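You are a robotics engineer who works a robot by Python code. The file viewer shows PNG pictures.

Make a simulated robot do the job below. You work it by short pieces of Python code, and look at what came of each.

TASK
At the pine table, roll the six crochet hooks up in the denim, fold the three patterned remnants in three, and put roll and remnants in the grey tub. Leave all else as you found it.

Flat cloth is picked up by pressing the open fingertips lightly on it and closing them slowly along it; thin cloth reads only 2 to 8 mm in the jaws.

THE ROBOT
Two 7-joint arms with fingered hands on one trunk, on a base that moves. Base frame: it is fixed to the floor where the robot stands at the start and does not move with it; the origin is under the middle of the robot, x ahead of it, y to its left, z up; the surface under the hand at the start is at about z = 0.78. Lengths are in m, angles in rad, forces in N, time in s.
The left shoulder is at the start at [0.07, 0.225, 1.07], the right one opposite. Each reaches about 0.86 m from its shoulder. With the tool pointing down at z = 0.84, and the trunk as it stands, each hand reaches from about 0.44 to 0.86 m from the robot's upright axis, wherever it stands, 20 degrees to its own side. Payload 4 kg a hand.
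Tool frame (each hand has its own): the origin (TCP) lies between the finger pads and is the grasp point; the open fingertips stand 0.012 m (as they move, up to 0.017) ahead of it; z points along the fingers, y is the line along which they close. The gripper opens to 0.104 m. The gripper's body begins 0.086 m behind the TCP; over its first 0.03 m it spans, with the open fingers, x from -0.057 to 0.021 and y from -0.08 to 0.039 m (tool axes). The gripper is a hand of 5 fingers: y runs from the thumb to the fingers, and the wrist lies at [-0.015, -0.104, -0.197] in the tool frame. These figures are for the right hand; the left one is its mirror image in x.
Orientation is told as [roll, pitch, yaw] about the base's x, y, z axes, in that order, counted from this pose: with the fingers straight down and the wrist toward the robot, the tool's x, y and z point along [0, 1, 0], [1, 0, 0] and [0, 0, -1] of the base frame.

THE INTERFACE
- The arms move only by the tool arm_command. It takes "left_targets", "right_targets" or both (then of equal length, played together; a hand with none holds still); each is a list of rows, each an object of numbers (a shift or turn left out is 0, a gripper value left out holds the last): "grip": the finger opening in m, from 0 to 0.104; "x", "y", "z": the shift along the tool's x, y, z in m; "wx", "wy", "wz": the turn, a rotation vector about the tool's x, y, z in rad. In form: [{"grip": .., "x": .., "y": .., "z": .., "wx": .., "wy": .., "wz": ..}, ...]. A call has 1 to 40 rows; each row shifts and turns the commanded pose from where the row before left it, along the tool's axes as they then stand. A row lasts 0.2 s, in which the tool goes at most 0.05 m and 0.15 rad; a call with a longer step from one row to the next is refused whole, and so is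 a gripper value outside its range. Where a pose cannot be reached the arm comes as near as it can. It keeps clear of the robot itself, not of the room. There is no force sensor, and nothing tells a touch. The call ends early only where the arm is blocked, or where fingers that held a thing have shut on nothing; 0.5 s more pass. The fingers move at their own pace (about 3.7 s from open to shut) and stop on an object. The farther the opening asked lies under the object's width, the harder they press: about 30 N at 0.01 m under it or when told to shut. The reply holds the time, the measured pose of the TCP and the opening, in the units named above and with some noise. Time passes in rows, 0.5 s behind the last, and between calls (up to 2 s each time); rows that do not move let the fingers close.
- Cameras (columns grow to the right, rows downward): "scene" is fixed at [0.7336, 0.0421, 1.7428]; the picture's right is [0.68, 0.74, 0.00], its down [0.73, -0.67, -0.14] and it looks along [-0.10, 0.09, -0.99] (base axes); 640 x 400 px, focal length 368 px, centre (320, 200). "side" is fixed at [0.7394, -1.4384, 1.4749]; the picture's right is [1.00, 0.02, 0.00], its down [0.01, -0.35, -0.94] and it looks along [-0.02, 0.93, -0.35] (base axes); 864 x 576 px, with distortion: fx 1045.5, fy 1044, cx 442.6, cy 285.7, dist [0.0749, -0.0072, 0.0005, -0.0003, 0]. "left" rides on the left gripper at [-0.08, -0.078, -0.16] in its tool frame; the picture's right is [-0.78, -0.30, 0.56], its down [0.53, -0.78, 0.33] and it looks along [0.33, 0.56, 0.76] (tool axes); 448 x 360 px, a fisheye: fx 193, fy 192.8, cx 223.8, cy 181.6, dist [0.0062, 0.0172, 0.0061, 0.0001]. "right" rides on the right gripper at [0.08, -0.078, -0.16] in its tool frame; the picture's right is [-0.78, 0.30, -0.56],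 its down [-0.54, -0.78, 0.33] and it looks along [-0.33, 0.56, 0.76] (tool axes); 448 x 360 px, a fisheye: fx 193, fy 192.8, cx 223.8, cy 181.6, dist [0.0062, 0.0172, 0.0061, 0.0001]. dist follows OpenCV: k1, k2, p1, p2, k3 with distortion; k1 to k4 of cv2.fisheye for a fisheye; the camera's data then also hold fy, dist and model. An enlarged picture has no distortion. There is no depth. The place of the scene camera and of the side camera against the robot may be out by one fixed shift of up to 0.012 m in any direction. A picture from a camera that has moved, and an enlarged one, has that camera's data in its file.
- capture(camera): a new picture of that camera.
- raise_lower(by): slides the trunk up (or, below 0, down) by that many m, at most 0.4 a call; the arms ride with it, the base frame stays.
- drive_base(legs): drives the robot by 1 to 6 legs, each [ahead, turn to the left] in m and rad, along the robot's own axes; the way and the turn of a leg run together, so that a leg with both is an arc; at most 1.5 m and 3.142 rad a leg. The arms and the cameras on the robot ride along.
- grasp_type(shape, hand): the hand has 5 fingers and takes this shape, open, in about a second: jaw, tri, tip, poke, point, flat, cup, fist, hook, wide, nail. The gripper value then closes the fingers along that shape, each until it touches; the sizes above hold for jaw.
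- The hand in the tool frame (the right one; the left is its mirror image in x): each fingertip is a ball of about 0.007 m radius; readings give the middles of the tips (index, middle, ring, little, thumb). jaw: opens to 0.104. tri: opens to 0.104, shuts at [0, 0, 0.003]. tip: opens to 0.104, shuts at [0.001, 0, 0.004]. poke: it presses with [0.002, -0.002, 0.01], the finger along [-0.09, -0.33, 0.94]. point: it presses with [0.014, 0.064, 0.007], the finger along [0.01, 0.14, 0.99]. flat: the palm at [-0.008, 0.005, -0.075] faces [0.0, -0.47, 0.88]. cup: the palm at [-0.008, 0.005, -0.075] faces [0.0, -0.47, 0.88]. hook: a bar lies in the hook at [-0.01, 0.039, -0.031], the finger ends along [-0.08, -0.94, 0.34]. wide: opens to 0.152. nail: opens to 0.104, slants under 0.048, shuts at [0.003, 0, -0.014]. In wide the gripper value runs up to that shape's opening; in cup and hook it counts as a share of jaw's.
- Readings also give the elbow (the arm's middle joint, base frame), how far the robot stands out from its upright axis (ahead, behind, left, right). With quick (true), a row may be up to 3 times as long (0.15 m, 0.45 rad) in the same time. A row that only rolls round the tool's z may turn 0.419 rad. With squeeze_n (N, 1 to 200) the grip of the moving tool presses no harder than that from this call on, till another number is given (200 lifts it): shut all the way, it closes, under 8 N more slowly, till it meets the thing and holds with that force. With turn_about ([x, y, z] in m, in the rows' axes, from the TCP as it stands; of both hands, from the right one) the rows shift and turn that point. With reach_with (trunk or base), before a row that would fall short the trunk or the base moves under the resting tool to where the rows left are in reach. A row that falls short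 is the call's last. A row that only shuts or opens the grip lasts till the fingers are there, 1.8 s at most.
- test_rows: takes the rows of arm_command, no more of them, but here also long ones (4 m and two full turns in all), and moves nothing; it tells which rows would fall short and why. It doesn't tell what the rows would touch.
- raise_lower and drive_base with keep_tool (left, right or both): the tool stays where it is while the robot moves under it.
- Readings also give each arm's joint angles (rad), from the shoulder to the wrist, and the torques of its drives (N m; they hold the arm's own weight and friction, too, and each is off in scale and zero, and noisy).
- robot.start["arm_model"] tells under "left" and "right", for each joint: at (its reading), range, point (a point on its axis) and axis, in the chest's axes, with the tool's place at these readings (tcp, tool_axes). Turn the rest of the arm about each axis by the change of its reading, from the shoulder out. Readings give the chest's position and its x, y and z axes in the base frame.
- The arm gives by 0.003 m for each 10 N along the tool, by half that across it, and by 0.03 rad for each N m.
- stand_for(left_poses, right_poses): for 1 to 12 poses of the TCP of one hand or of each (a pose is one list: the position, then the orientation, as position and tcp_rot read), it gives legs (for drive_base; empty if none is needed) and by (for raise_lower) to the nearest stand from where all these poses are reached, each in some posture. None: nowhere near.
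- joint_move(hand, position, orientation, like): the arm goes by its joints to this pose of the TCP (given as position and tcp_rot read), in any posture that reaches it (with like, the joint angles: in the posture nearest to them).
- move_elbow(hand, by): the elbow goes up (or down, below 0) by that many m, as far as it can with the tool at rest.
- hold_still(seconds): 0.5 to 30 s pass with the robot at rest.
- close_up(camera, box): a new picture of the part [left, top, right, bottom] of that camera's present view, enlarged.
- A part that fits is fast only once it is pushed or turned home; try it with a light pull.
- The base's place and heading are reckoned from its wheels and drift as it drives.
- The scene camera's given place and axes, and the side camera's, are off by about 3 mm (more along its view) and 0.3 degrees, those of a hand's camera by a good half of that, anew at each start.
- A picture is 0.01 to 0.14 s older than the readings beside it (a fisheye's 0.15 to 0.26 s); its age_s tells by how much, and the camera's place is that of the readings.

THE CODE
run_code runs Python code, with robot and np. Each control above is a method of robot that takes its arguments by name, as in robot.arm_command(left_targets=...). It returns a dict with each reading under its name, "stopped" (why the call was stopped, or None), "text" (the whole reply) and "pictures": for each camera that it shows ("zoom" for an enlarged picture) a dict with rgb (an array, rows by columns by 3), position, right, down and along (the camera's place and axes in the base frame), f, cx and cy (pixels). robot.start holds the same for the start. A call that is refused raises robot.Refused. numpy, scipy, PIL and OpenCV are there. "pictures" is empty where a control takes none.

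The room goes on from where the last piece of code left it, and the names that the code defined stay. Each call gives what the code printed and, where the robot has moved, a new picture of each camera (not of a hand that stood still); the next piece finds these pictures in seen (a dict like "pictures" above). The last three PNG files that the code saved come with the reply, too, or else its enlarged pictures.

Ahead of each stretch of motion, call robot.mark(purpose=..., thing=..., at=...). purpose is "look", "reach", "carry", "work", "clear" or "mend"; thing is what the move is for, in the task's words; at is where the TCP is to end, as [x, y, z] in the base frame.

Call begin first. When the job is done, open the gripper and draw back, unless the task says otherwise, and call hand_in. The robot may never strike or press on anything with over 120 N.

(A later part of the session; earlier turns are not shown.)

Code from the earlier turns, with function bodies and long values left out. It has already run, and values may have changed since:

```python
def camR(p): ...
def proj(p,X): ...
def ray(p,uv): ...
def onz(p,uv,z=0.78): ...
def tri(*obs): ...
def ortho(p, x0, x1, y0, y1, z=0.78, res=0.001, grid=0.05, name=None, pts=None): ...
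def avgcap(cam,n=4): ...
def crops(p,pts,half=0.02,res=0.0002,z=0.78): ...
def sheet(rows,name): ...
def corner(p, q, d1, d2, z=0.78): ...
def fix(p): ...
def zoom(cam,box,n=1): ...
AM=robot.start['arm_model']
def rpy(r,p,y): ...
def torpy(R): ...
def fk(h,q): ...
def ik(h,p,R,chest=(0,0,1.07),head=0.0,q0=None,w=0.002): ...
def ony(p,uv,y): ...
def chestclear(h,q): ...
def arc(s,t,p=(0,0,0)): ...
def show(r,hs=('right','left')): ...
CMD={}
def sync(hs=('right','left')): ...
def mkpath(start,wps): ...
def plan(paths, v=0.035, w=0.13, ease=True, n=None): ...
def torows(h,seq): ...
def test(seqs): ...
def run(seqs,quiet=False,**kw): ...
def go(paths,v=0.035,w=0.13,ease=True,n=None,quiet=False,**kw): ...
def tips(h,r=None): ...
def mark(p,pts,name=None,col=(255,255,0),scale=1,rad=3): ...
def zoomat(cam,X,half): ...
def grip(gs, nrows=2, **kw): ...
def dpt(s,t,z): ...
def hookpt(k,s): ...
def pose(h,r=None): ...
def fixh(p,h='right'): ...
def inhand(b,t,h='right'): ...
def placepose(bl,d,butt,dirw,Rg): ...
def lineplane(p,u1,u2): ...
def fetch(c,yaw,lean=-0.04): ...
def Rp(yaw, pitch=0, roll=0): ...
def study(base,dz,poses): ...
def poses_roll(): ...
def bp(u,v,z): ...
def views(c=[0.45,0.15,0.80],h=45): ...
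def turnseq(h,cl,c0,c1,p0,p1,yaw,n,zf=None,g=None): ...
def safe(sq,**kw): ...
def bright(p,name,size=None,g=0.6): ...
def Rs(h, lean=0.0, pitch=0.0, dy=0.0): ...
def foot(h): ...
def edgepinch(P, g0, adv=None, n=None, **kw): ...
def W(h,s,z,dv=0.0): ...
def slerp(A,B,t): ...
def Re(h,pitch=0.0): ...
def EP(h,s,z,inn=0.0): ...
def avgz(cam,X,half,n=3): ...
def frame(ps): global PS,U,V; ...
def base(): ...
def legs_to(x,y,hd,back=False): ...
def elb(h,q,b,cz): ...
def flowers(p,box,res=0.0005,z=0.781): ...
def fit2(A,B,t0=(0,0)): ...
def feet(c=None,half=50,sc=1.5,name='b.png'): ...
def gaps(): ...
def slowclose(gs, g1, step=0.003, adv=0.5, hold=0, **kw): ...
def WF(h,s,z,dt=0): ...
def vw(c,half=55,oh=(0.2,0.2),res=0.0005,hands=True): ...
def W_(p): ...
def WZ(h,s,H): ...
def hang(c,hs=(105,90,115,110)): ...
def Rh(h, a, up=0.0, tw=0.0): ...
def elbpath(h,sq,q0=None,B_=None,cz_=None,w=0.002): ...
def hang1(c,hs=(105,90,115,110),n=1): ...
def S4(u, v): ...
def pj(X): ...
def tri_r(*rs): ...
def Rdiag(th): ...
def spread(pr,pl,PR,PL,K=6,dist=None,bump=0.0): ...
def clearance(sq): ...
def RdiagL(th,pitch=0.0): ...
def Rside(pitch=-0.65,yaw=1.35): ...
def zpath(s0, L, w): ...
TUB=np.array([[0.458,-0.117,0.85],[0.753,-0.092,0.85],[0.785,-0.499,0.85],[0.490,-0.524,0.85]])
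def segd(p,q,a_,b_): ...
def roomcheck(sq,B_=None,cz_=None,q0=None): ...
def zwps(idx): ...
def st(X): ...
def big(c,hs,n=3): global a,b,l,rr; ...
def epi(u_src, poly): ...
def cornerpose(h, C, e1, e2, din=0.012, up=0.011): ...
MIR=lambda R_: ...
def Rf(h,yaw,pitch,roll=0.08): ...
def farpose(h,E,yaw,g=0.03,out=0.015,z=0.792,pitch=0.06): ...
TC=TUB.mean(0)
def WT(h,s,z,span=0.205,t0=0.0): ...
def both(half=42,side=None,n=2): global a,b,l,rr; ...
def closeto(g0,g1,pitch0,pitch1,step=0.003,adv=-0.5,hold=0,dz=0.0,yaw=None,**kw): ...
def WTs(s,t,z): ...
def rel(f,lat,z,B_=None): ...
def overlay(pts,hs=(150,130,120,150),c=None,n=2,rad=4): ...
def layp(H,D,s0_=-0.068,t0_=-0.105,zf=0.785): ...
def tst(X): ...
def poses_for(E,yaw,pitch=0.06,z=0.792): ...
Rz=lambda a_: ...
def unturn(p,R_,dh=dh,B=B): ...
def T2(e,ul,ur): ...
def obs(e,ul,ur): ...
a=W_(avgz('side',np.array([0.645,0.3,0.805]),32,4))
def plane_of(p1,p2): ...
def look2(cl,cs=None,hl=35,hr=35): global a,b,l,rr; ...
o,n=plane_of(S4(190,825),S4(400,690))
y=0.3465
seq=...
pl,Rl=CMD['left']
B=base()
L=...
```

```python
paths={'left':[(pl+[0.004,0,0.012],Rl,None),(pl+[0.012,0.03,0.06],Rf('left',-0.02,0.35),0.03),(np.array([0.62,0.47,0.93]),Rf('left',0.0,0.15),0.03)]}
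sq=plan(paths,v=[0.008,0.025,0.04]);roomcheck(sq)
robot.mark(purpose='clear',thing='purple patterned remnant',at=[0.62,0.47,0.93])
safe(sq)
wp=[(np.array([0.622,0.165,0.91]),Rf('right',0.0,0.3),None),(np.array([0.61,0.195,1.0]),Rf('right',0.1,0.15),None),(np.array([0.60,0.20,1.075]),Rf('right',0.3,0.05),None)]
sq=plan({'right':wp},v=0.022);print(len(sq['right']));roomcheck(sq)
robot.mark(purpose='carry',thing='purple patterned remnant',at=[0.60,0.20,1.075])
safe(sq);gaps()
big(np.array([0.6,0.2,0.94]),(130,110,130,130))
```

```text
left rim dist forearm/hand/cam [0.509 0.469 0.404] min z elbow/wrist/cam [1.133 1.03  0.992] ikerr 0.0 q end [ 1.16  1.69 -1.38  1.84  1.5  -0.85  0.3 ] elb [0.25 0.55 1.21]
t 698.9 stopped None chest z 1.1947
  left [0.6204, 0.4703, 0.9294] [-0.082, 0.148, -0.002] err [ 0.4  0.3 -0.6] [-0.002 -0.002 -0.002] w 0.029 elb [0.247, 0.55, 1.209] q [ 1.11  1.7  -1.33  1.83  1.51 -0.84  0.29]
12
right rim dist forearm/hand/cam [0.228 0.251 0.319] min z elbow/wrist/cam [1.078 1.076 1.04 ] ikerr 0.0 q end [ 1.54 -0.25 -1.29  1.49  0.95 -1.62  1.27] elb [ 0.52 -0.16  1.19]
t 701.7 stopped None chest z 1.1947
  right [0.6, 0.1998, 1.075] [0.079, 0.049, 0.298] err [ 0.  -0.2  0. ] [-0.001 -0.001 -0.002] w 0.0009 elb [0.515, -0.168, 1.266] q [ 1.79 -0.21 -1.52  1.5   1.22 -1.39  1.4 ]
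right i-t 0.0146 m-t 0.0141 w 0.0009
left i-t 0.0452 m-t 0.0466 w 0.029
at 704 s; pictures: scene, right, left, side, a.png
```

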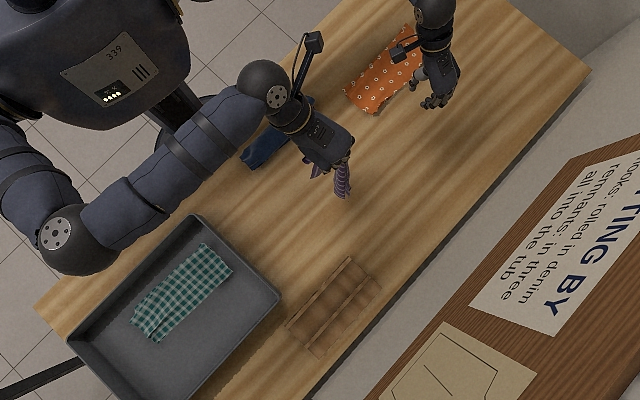

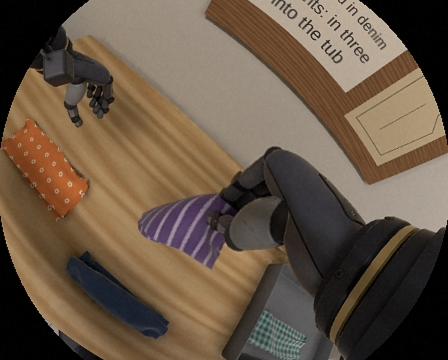

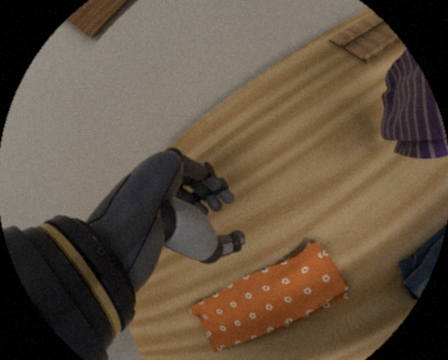

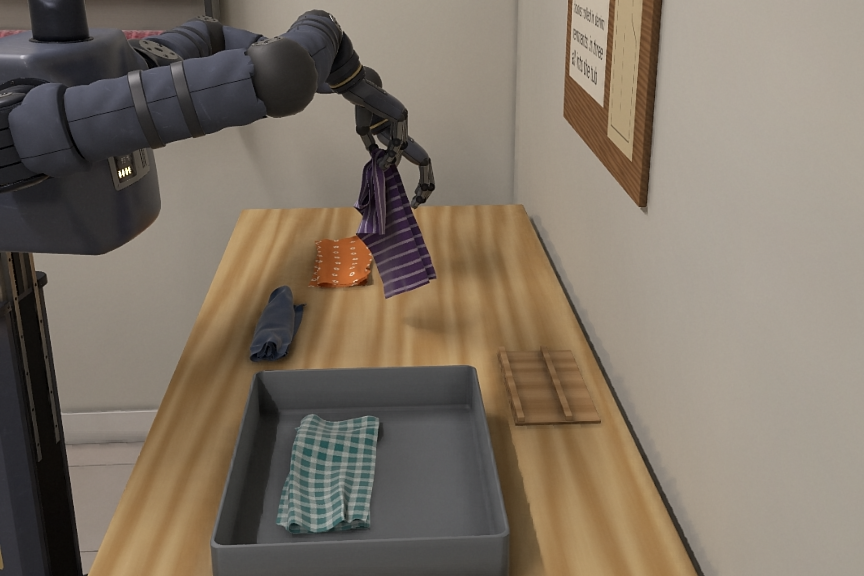

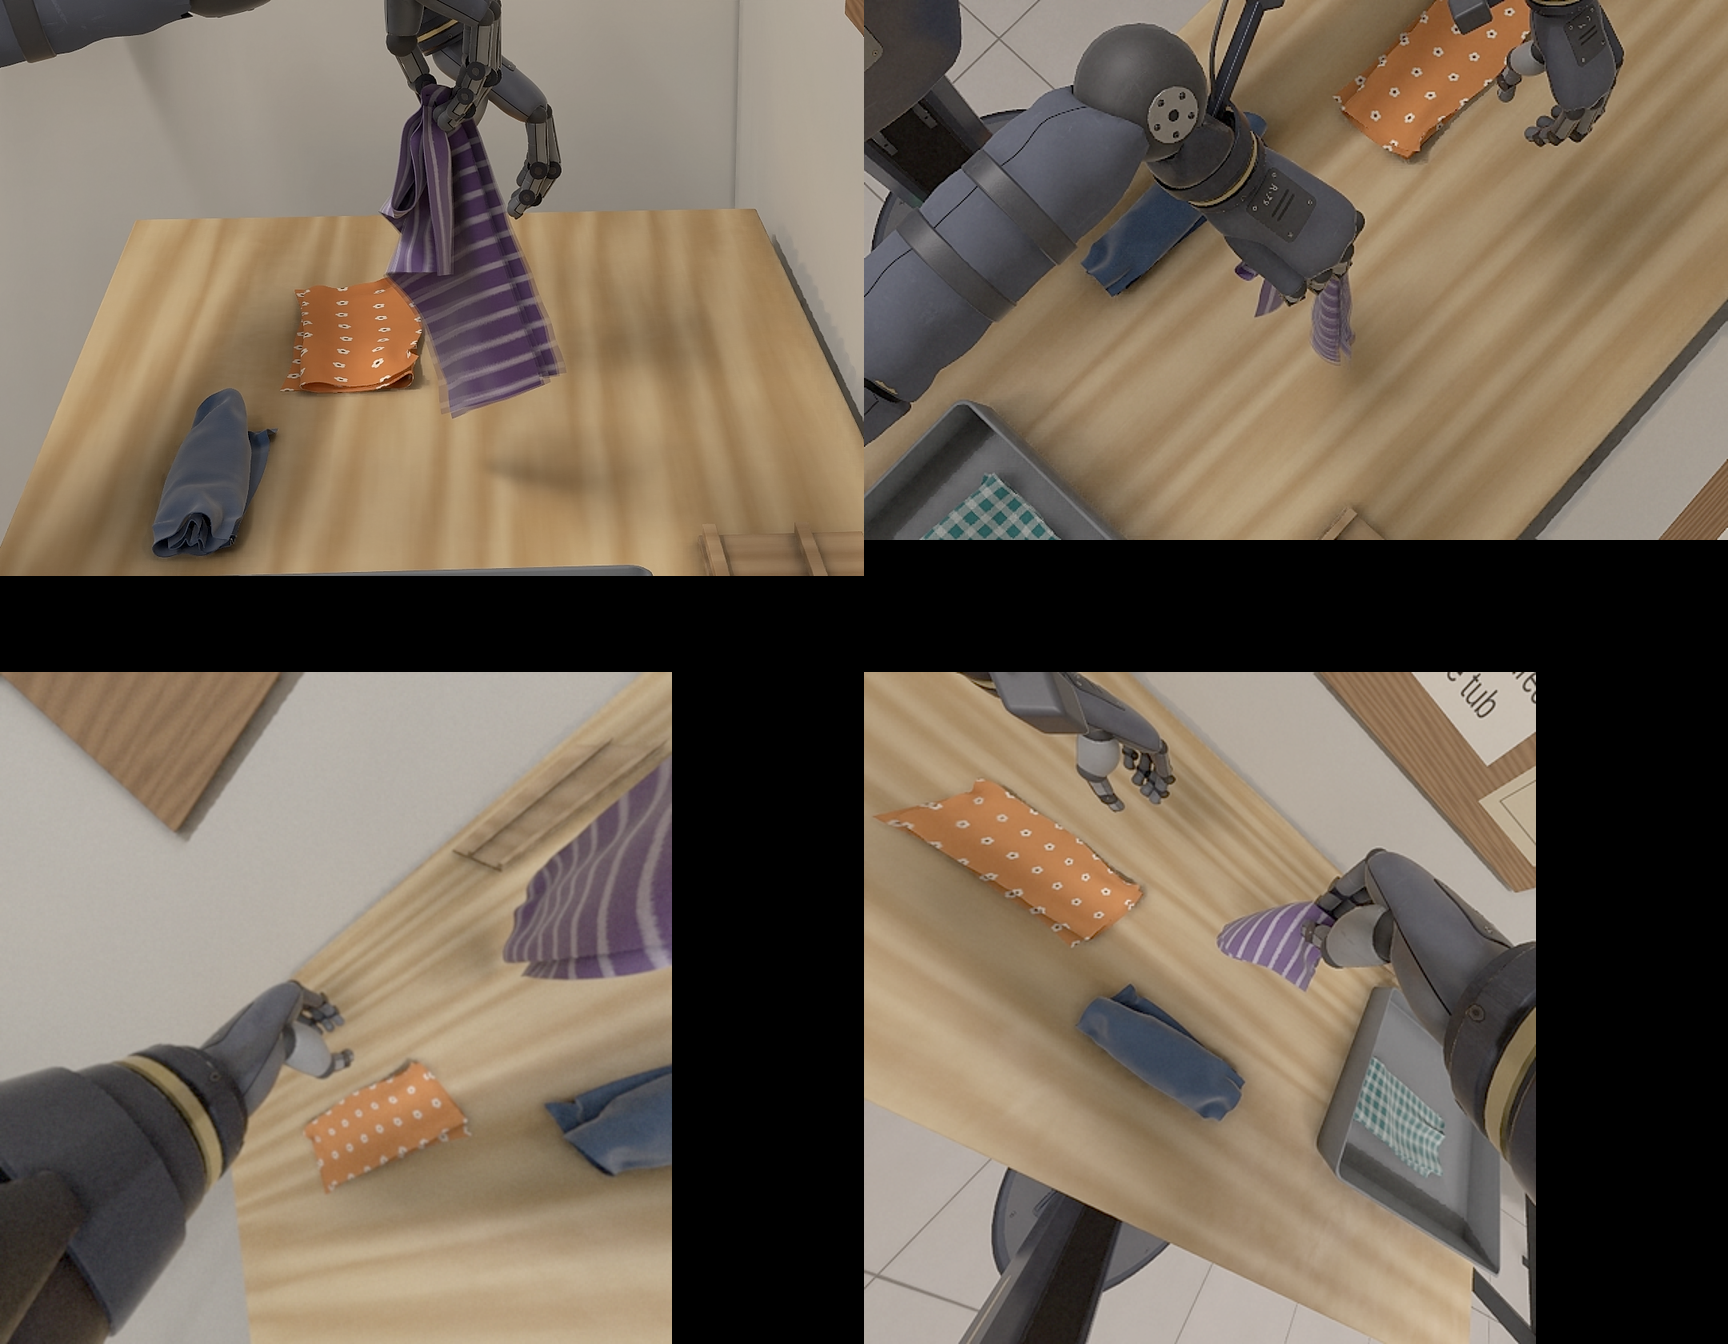

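```python
c=np.array([0.63,0.2,0.94])
a=W_(avgz('side',c,100,3));b=W_(avgz('scene',np.array([0.63,0.18,0.88]),36,4));l=avgz('left',np.array([0.63,0.2,0.86]),45,4);rr=fixh(avgz('right',c,45,3))
sheet([[bright(a,None,(864,576),0.7),bright(b,None,(864,540),0.6)],[bright(l,None,(672,672),0.6),bright(rr,None,(672,672),0.6)]],'a.png')
```

```text
at 704 s; pictures: a.png
```

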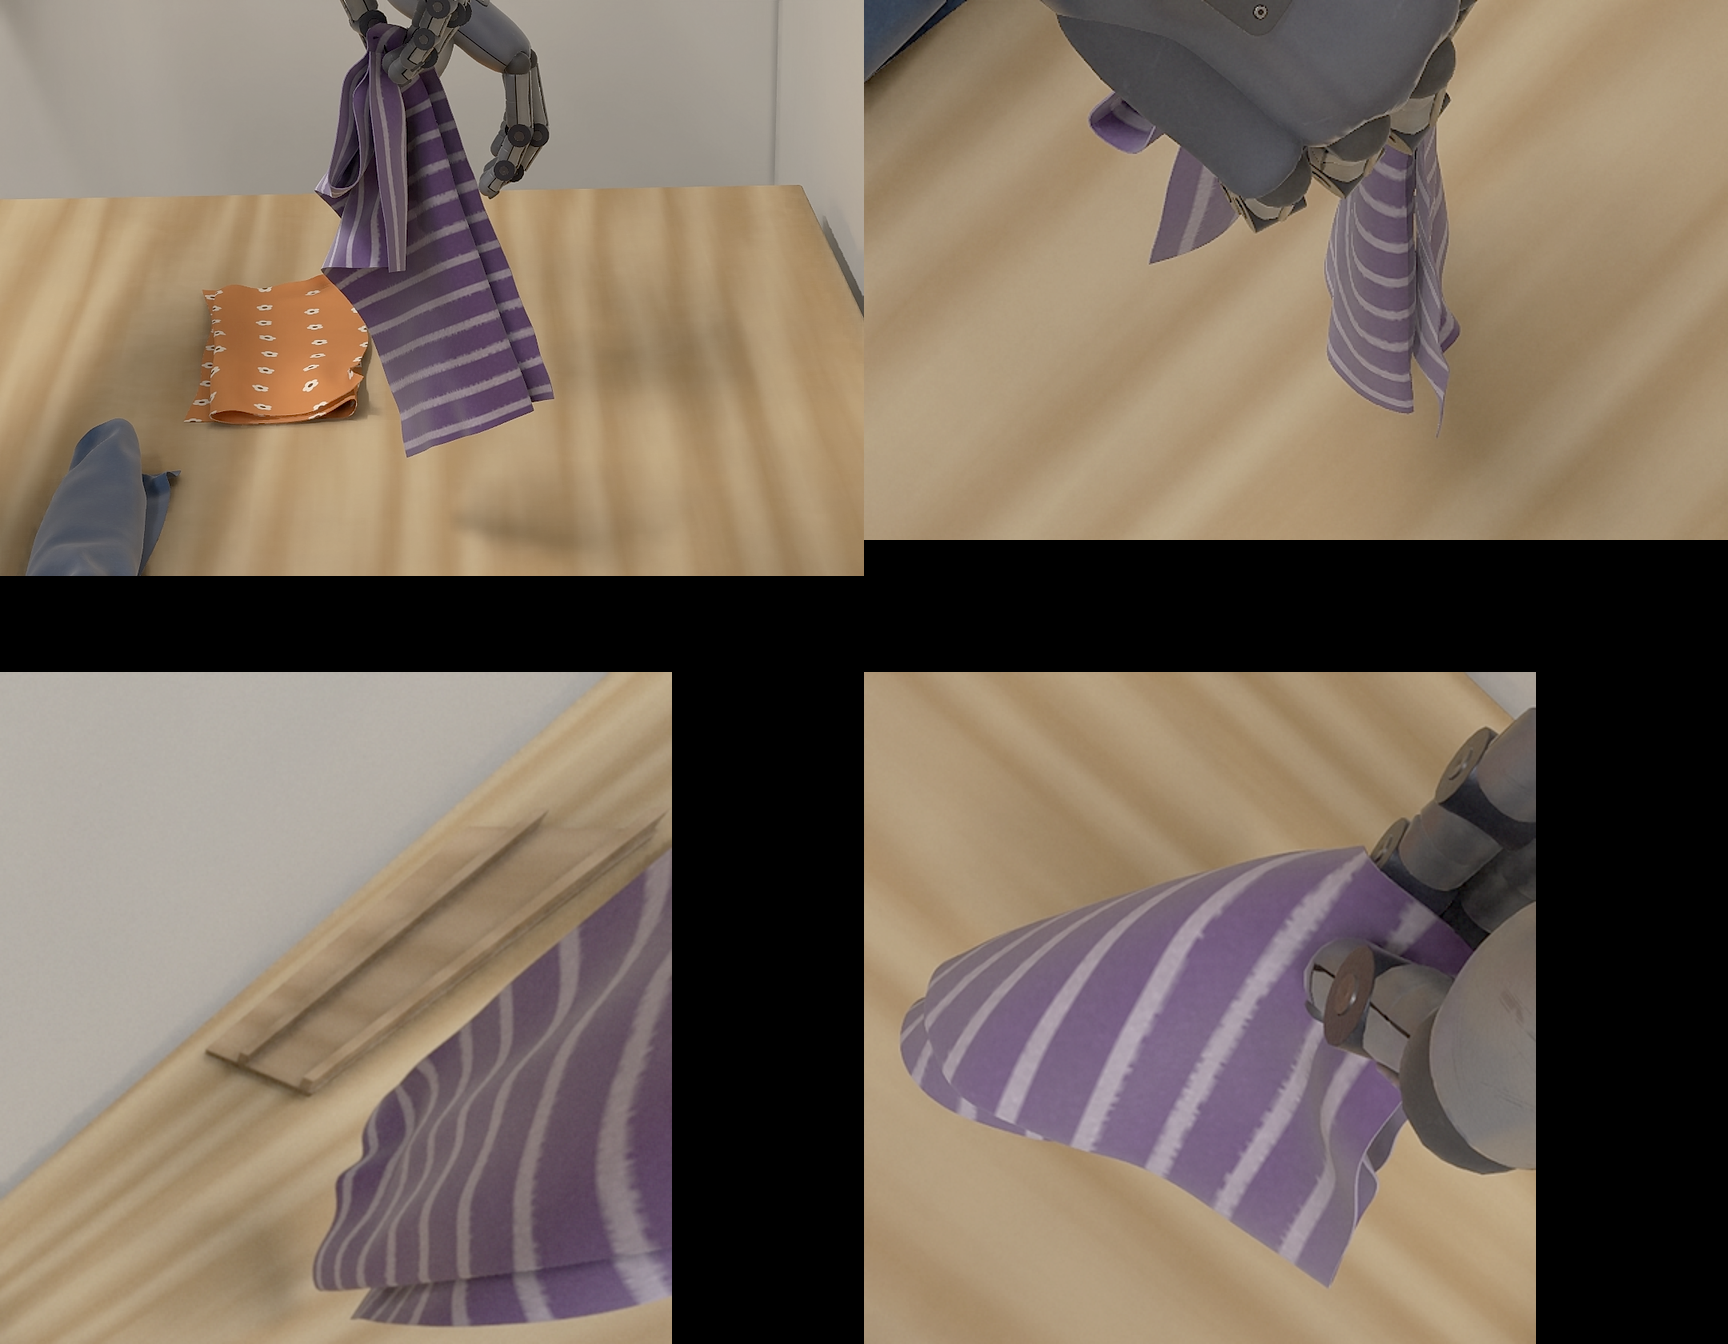

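```python
P=pose('right')[0]
for nm,o_ in(('top far corner',[(553,399),(1437,437)]),('fold corner',[(533,411),(1412,412)]),('bottom near corner',[(407,457),(351,1319)]),('held-end near corner',[(405,270),(1150,263)])):
    X,e_=tri(*[S4(*u) for u in o_]);print(nm,X.round(3),(X-P).round(3),e_)
print(TC,TUB)
# the tub as the cameras now place it
sc=W_(avgz('scene',TC,130,4))
I=ortho(sc,0.42,0.83,-0.56,-0.05,z=0.85,res=0.0006,pts=[np.array(t) for t in TUB]);I2=ortho(sc,0.42,0.83,-0.56,-0.05,z=0.79,res=0.0006)
sheet([[I,I2]],'a.png')
```

```text
top far corner [0.69  0.18  0.879] [ 0.09  -0.02  -0.196] [0.0006, 0.0006]
fold corner [0.679 0.181 0.872] [ 0.079 -0.019 -0.203] [0.0007, 0.0007]
bottom near corner [0.603 0.234 0.822] [ 0.003  0.034 -0.253] [0.0001, 0.0001]
held-end near corner [0.606 0.141 0.969] [ 0.006 -0.059 -0.106] [0.0047, 0.0047]
[ 0.6215 -0.308   0.85  ] [[ 0.458 -0.117  0.85 ]
 [ 0.753 -0.092  0.85 ]
 [ 0.785 -0.499  0.85 ]
 [ 0.49  -0.524  0.85 ]]
at 704 s; pictures: a.png
```

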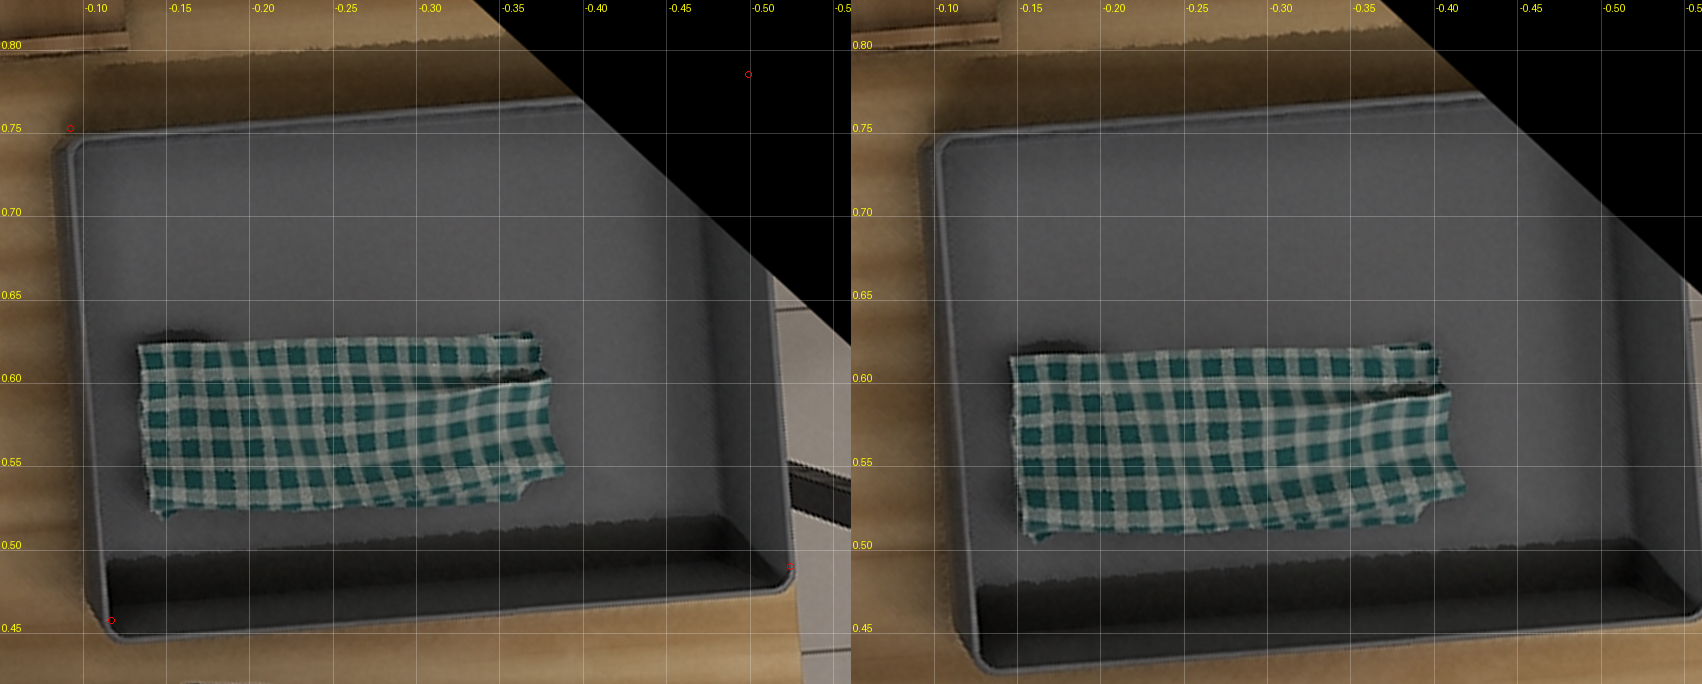

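```python
sh=np.array([-0.0085,0.002,0]);TC=TC+sh;TUB=TUB+sh
wp=[(np.array([0.585,0.12,1.135]),Rf('right',0.45,0.03),None),(np.array([0.555,-0.08,1.145]),Rf('right',0.72,0.02),None),(np.array([0.538,-0.18,1.125]),Rf('right',0.88,0.05),None),(np.array([0.535,-0.188,1.075]),Rf('right',0.9,0.08),None)]
sq=plan({'right':wp},v=[0.028,0.034,0.024,0.016]);print(len(sq['right']));roomcheck(sq)
robot.mark(purpose='carry',thing='purple patterned remnant',at=[0.607,-0.39,0.82])
safe(sq);gaps()
big(np.array([0.57,-0.2,0.92]),(150,110,150,130))
```

```text
19
right rim dist forearm/hand/cam [0.372 0.337 0.397] min z elbow/wrist/cam [1.193 1.278 1.247] ikerr 0.0 q end [ 1.52  1.09 -1.21  2.21  1.73 -1.27  0.18] elb [ 0.34 -0.52  1.19]
t 708.2 stopped None chest z 1.1942
  right [0.5345, -0.1884, 1.0745] [0.077, 0.075, 0.897] err [-0.5 -0.4 -0.5] [ 0.002 -0.005 -0.003] w 0.0009 elb [0.337, -0.528, 1.198] q [ 1.56  1.11 -1.25  2.22  1.73 -1.24  0.19]
right i-t 0.0146 m-t 0.0153 w 0.0009
left i-t 0.0452 m-t 0.0466 w 0.029
at 709 s; pictures: scene, right, side, a.png
```

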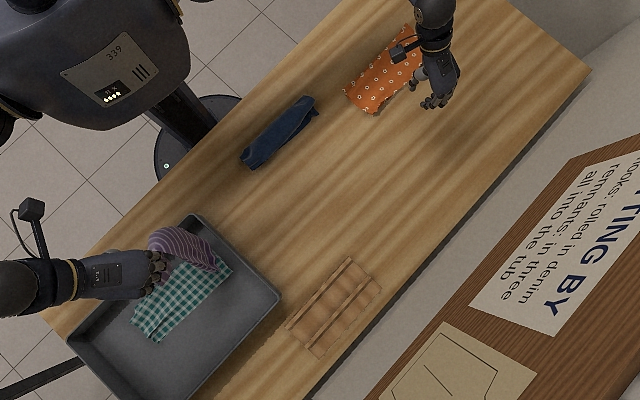

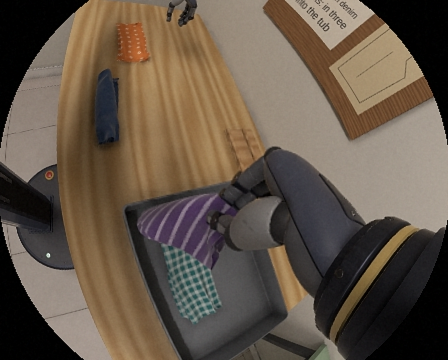

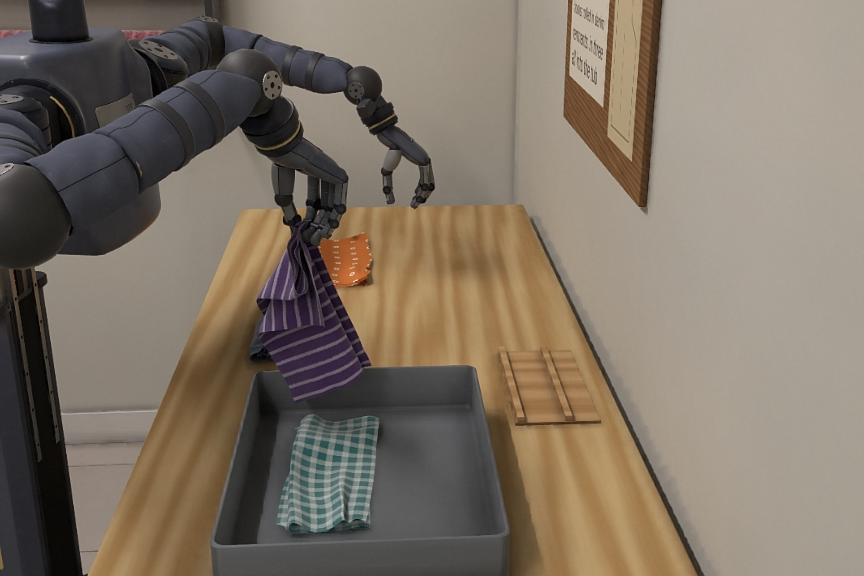

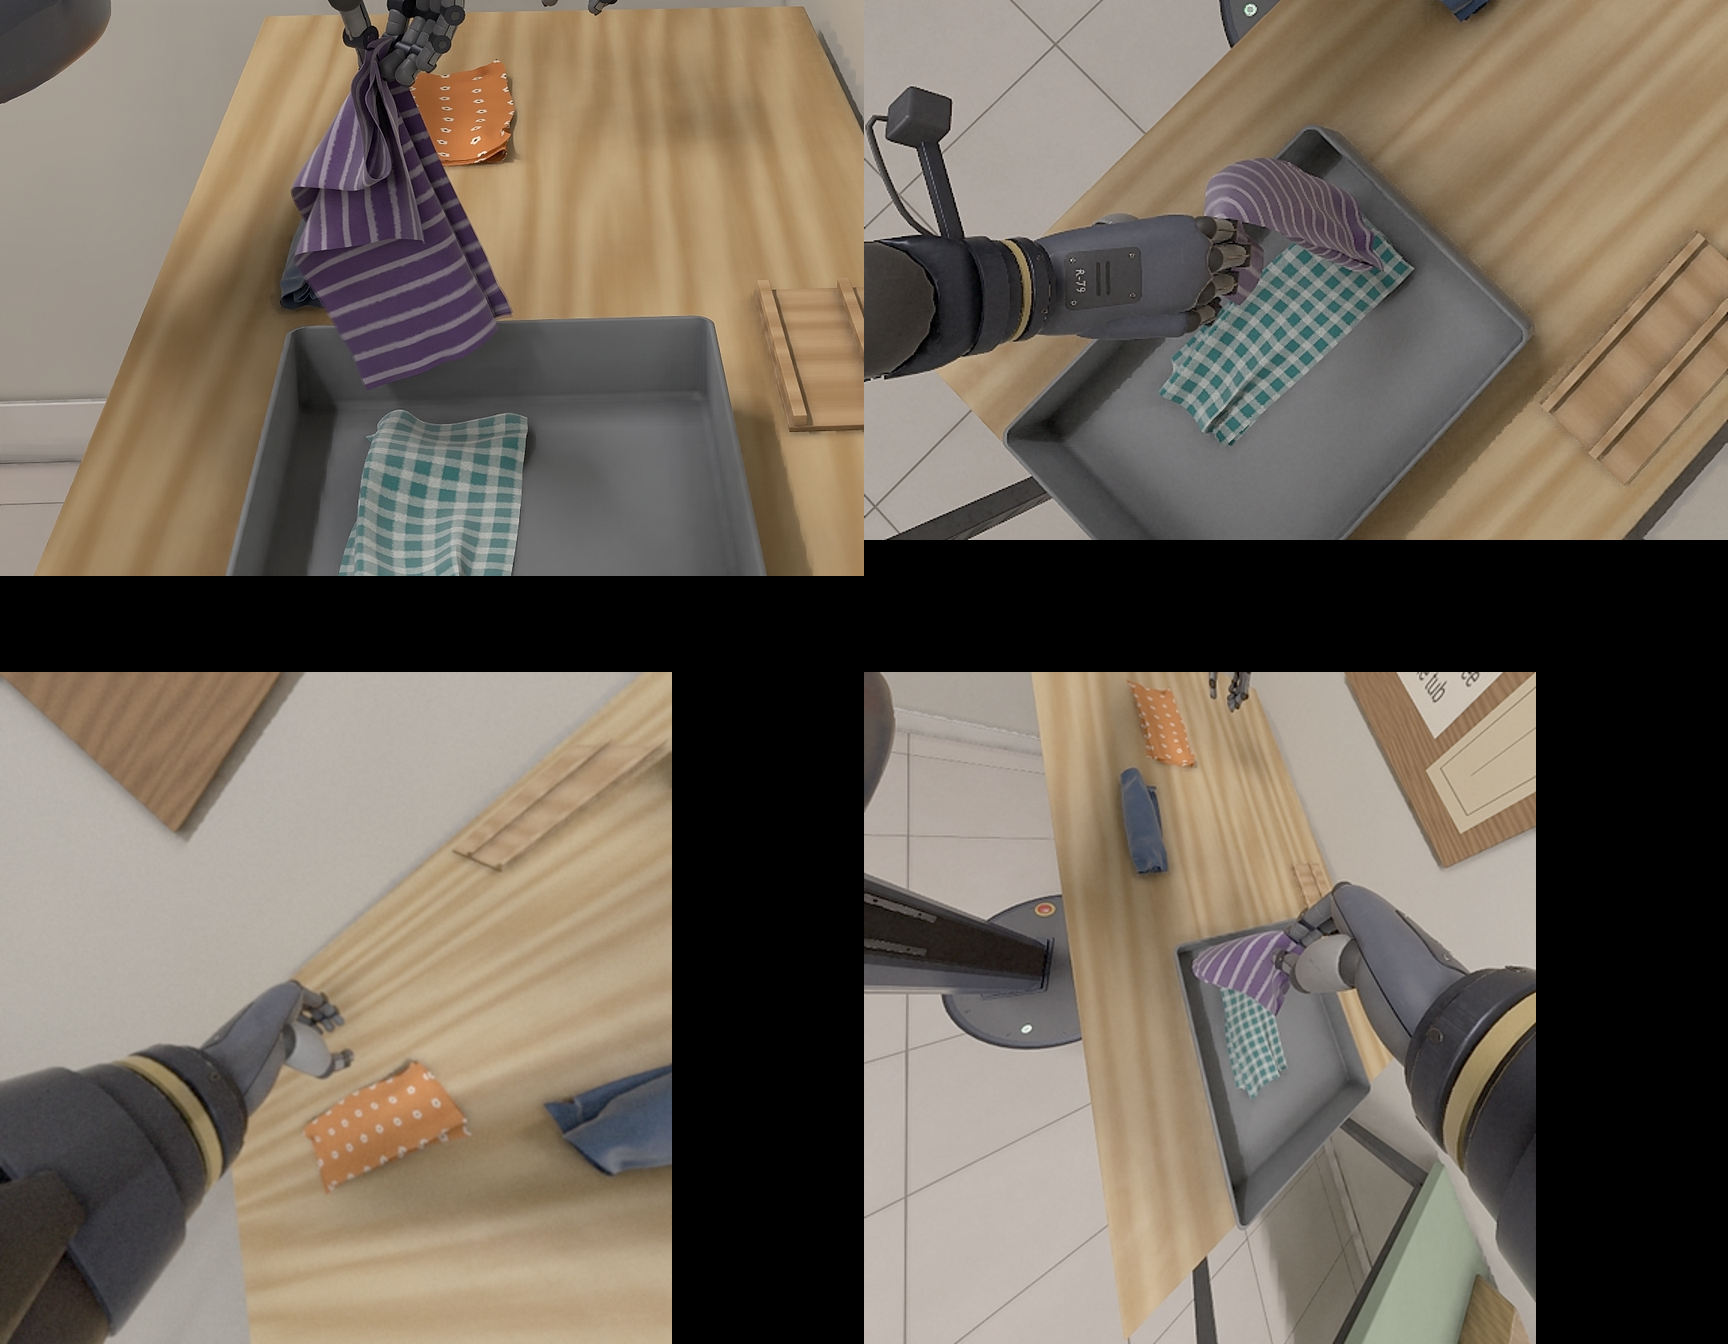

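```python
wp=[(np.array([0.539,-0.192,1.05]),Rf('right',0.9,0.1),None),(np.array([0.546,-0.228,1.018]),Rf('right',0.75,0.17),None),(np.array([0.555,-0.275,0.978]),Rf('right',0.45,0.27),None),(np.array([0.560,-0.318,0.94]),Rf('right',0.12,0.36),None)]
sq=plan({'right':wp},v=0.018);print(len(sq['right']));roomcheck(sq)
safe(sq)
big(np.array([0.565,-0.27,0.86]),(130,90,150,110))
```

```text
12
right rim dist forearm/hand/cam [0.312 0.219 0.283] min z elbow/wrist/cam [1.172 1.159 1.123] ikerr 0.0 q end [ 1.37  1.25 -1.45  2.06  1.37 -1.27  0.66] elb [ 0.29 -0.54  1.17]
t 712.1 stopped None chest z 1.197
  right [0.5589, -0.3186, 0.9399] [0.077, 0.356, 0.117] err [-1.1 -0.6 -0.1] [-0.002 -0.004 -0.002] w 0.0009 elb [0.289, -0.545, 1.172] q [ 1.34  1.25 -1.43  2.08  1.35 -1.26  0.68]
at 713 s; pictures: scene, right, side, a.png
```

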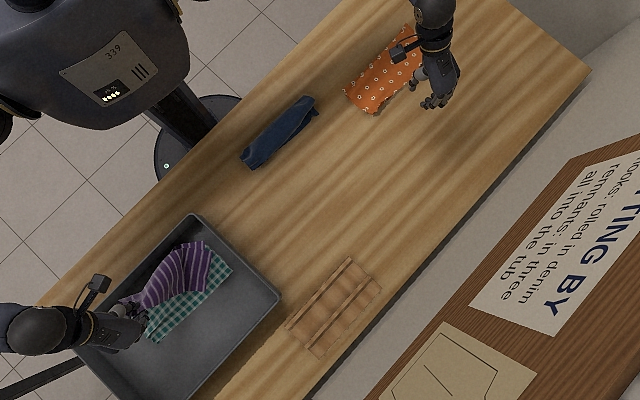

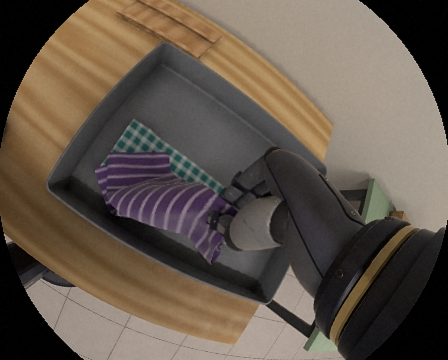

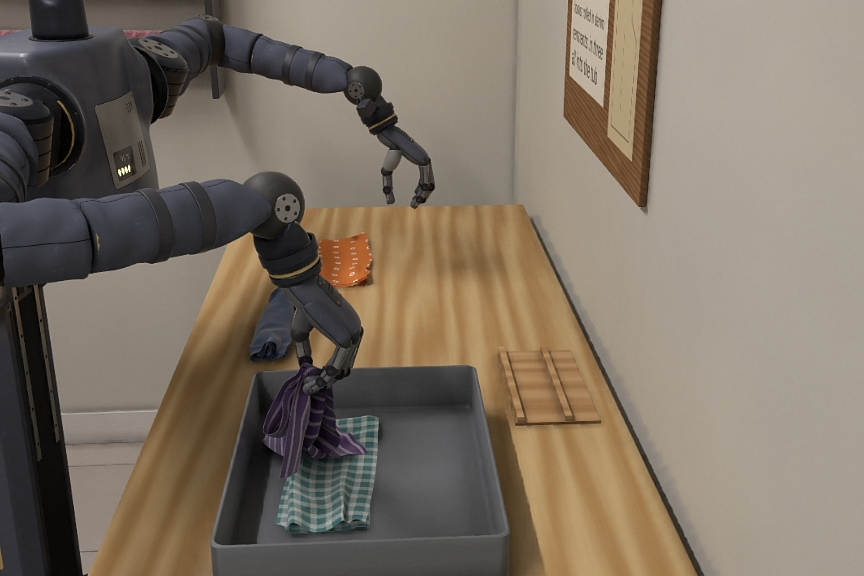

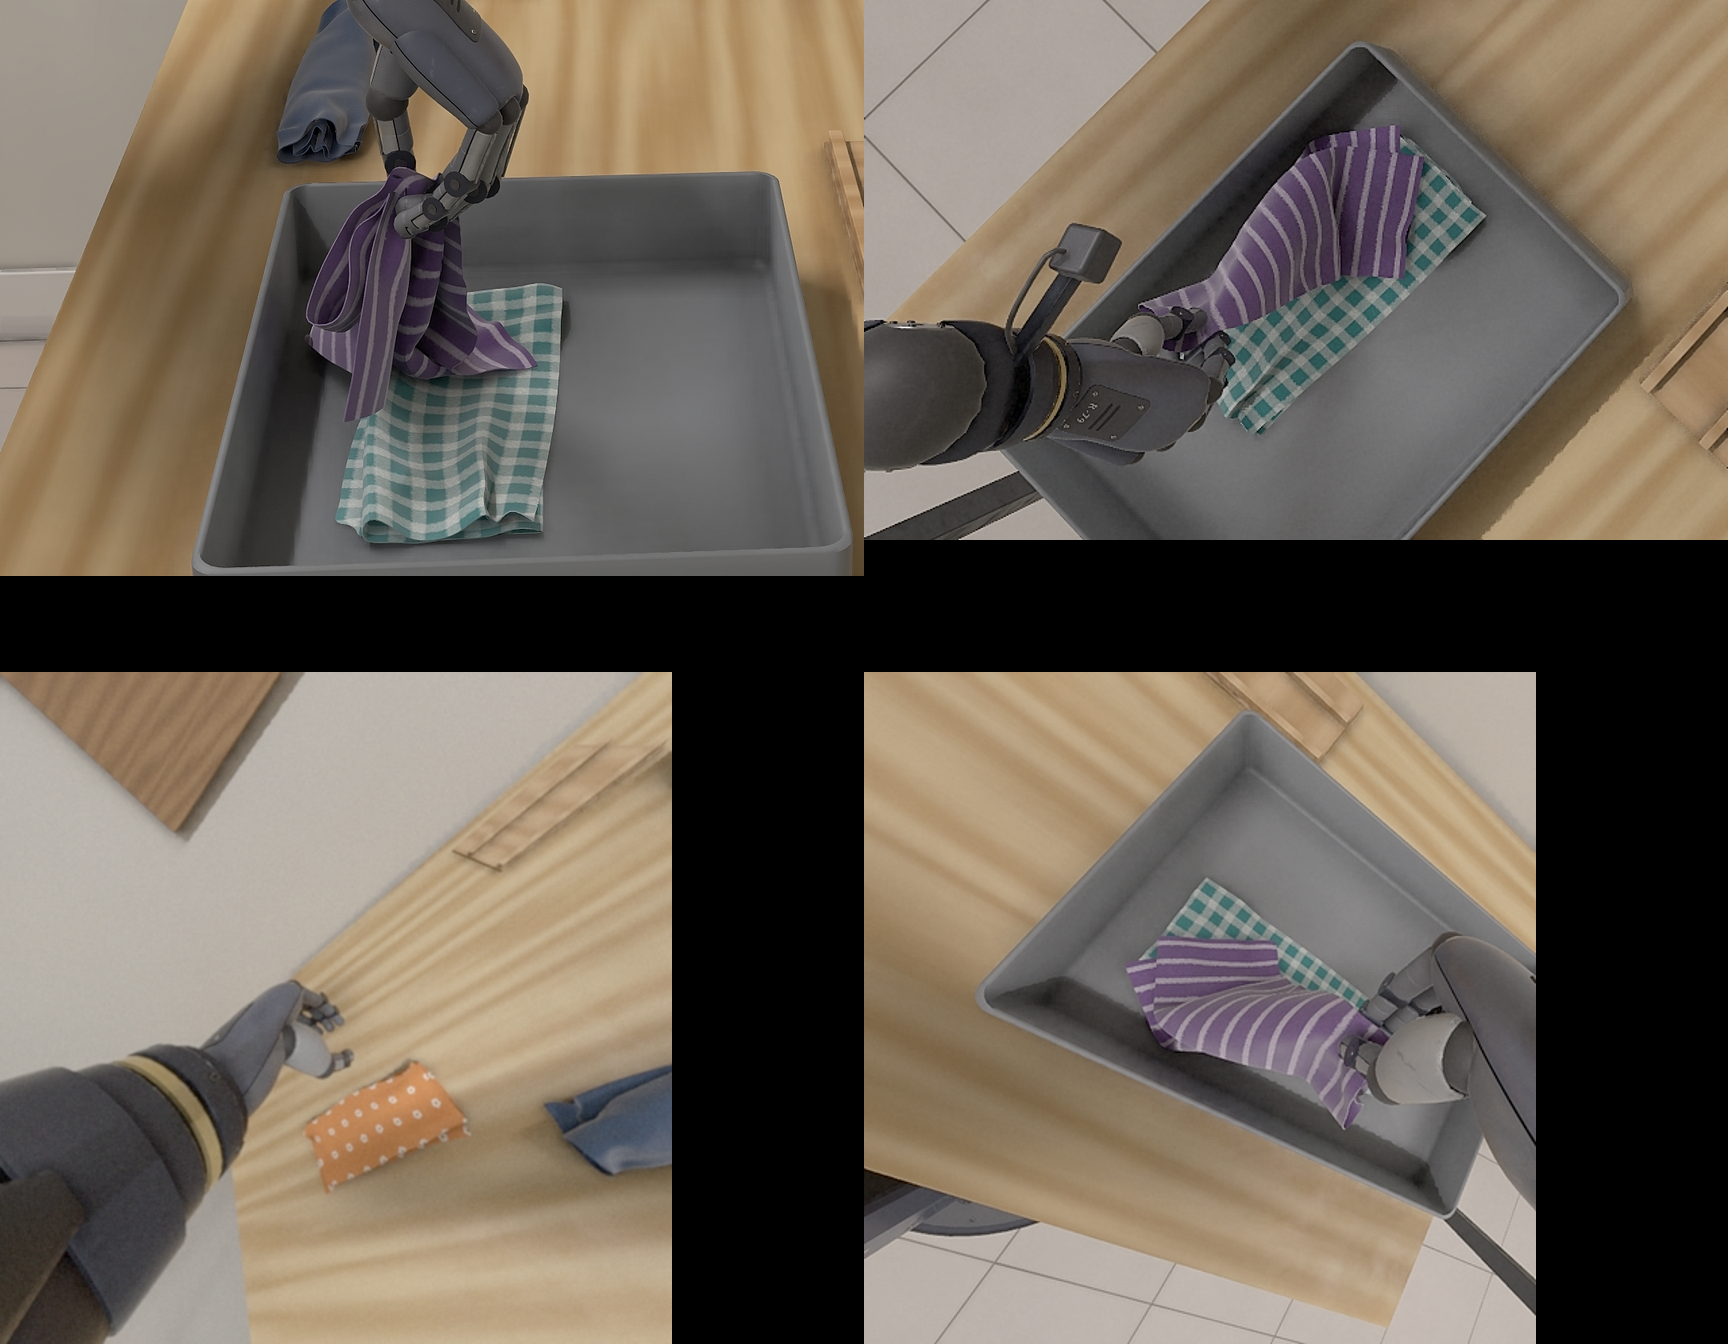

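```python
wp=[(np.array([0.555,-0.272,0.985]),Rf('right',0.6,0.25),None),(np.array([0.548,-0.215,1.03]),Rf('right',1.05,0.13),None),(np.array([0.546,-0.2,1.04]),Rf('right',1.2,0.1),None)]
sq=plan({'right':wp},v=0.024);print(len(sq['right']));roomcheck(sq)
robot.mark(purpose='mend',thing='purple patterned remnant',at=[0.546,-0.2,1.04])
safe(sq)
big(np.array([0.565,-0.22,0.88]),(130,75,150,110))
```

```text
10
right rim dist forearm/hand/cam [0.316 0.224 0.287] min z elbow/wrist/cam [1.172 1.164 1.128] ikerr 0.0 q end [ 1.44  1.06 -1.26  2.09  1.83 -1.27 -0.25] elb [ 0.35 -0.52  1.18]
t 715.1 stopped None chest z 1.1922
  right [0.5453, -0.2, 1.0397] [0.08, 0.099, 1.196] err [-0.7  0.  -0.3] [ 0.001 -0.    -0.004] w 0.0009 elb [0.347, -0.523, 1.184] q [ 1.49  1.08 -1.3   2.1   1.85 -1.25 -0.24]
at 717 s; pictures: scene, right, side, a.png
```

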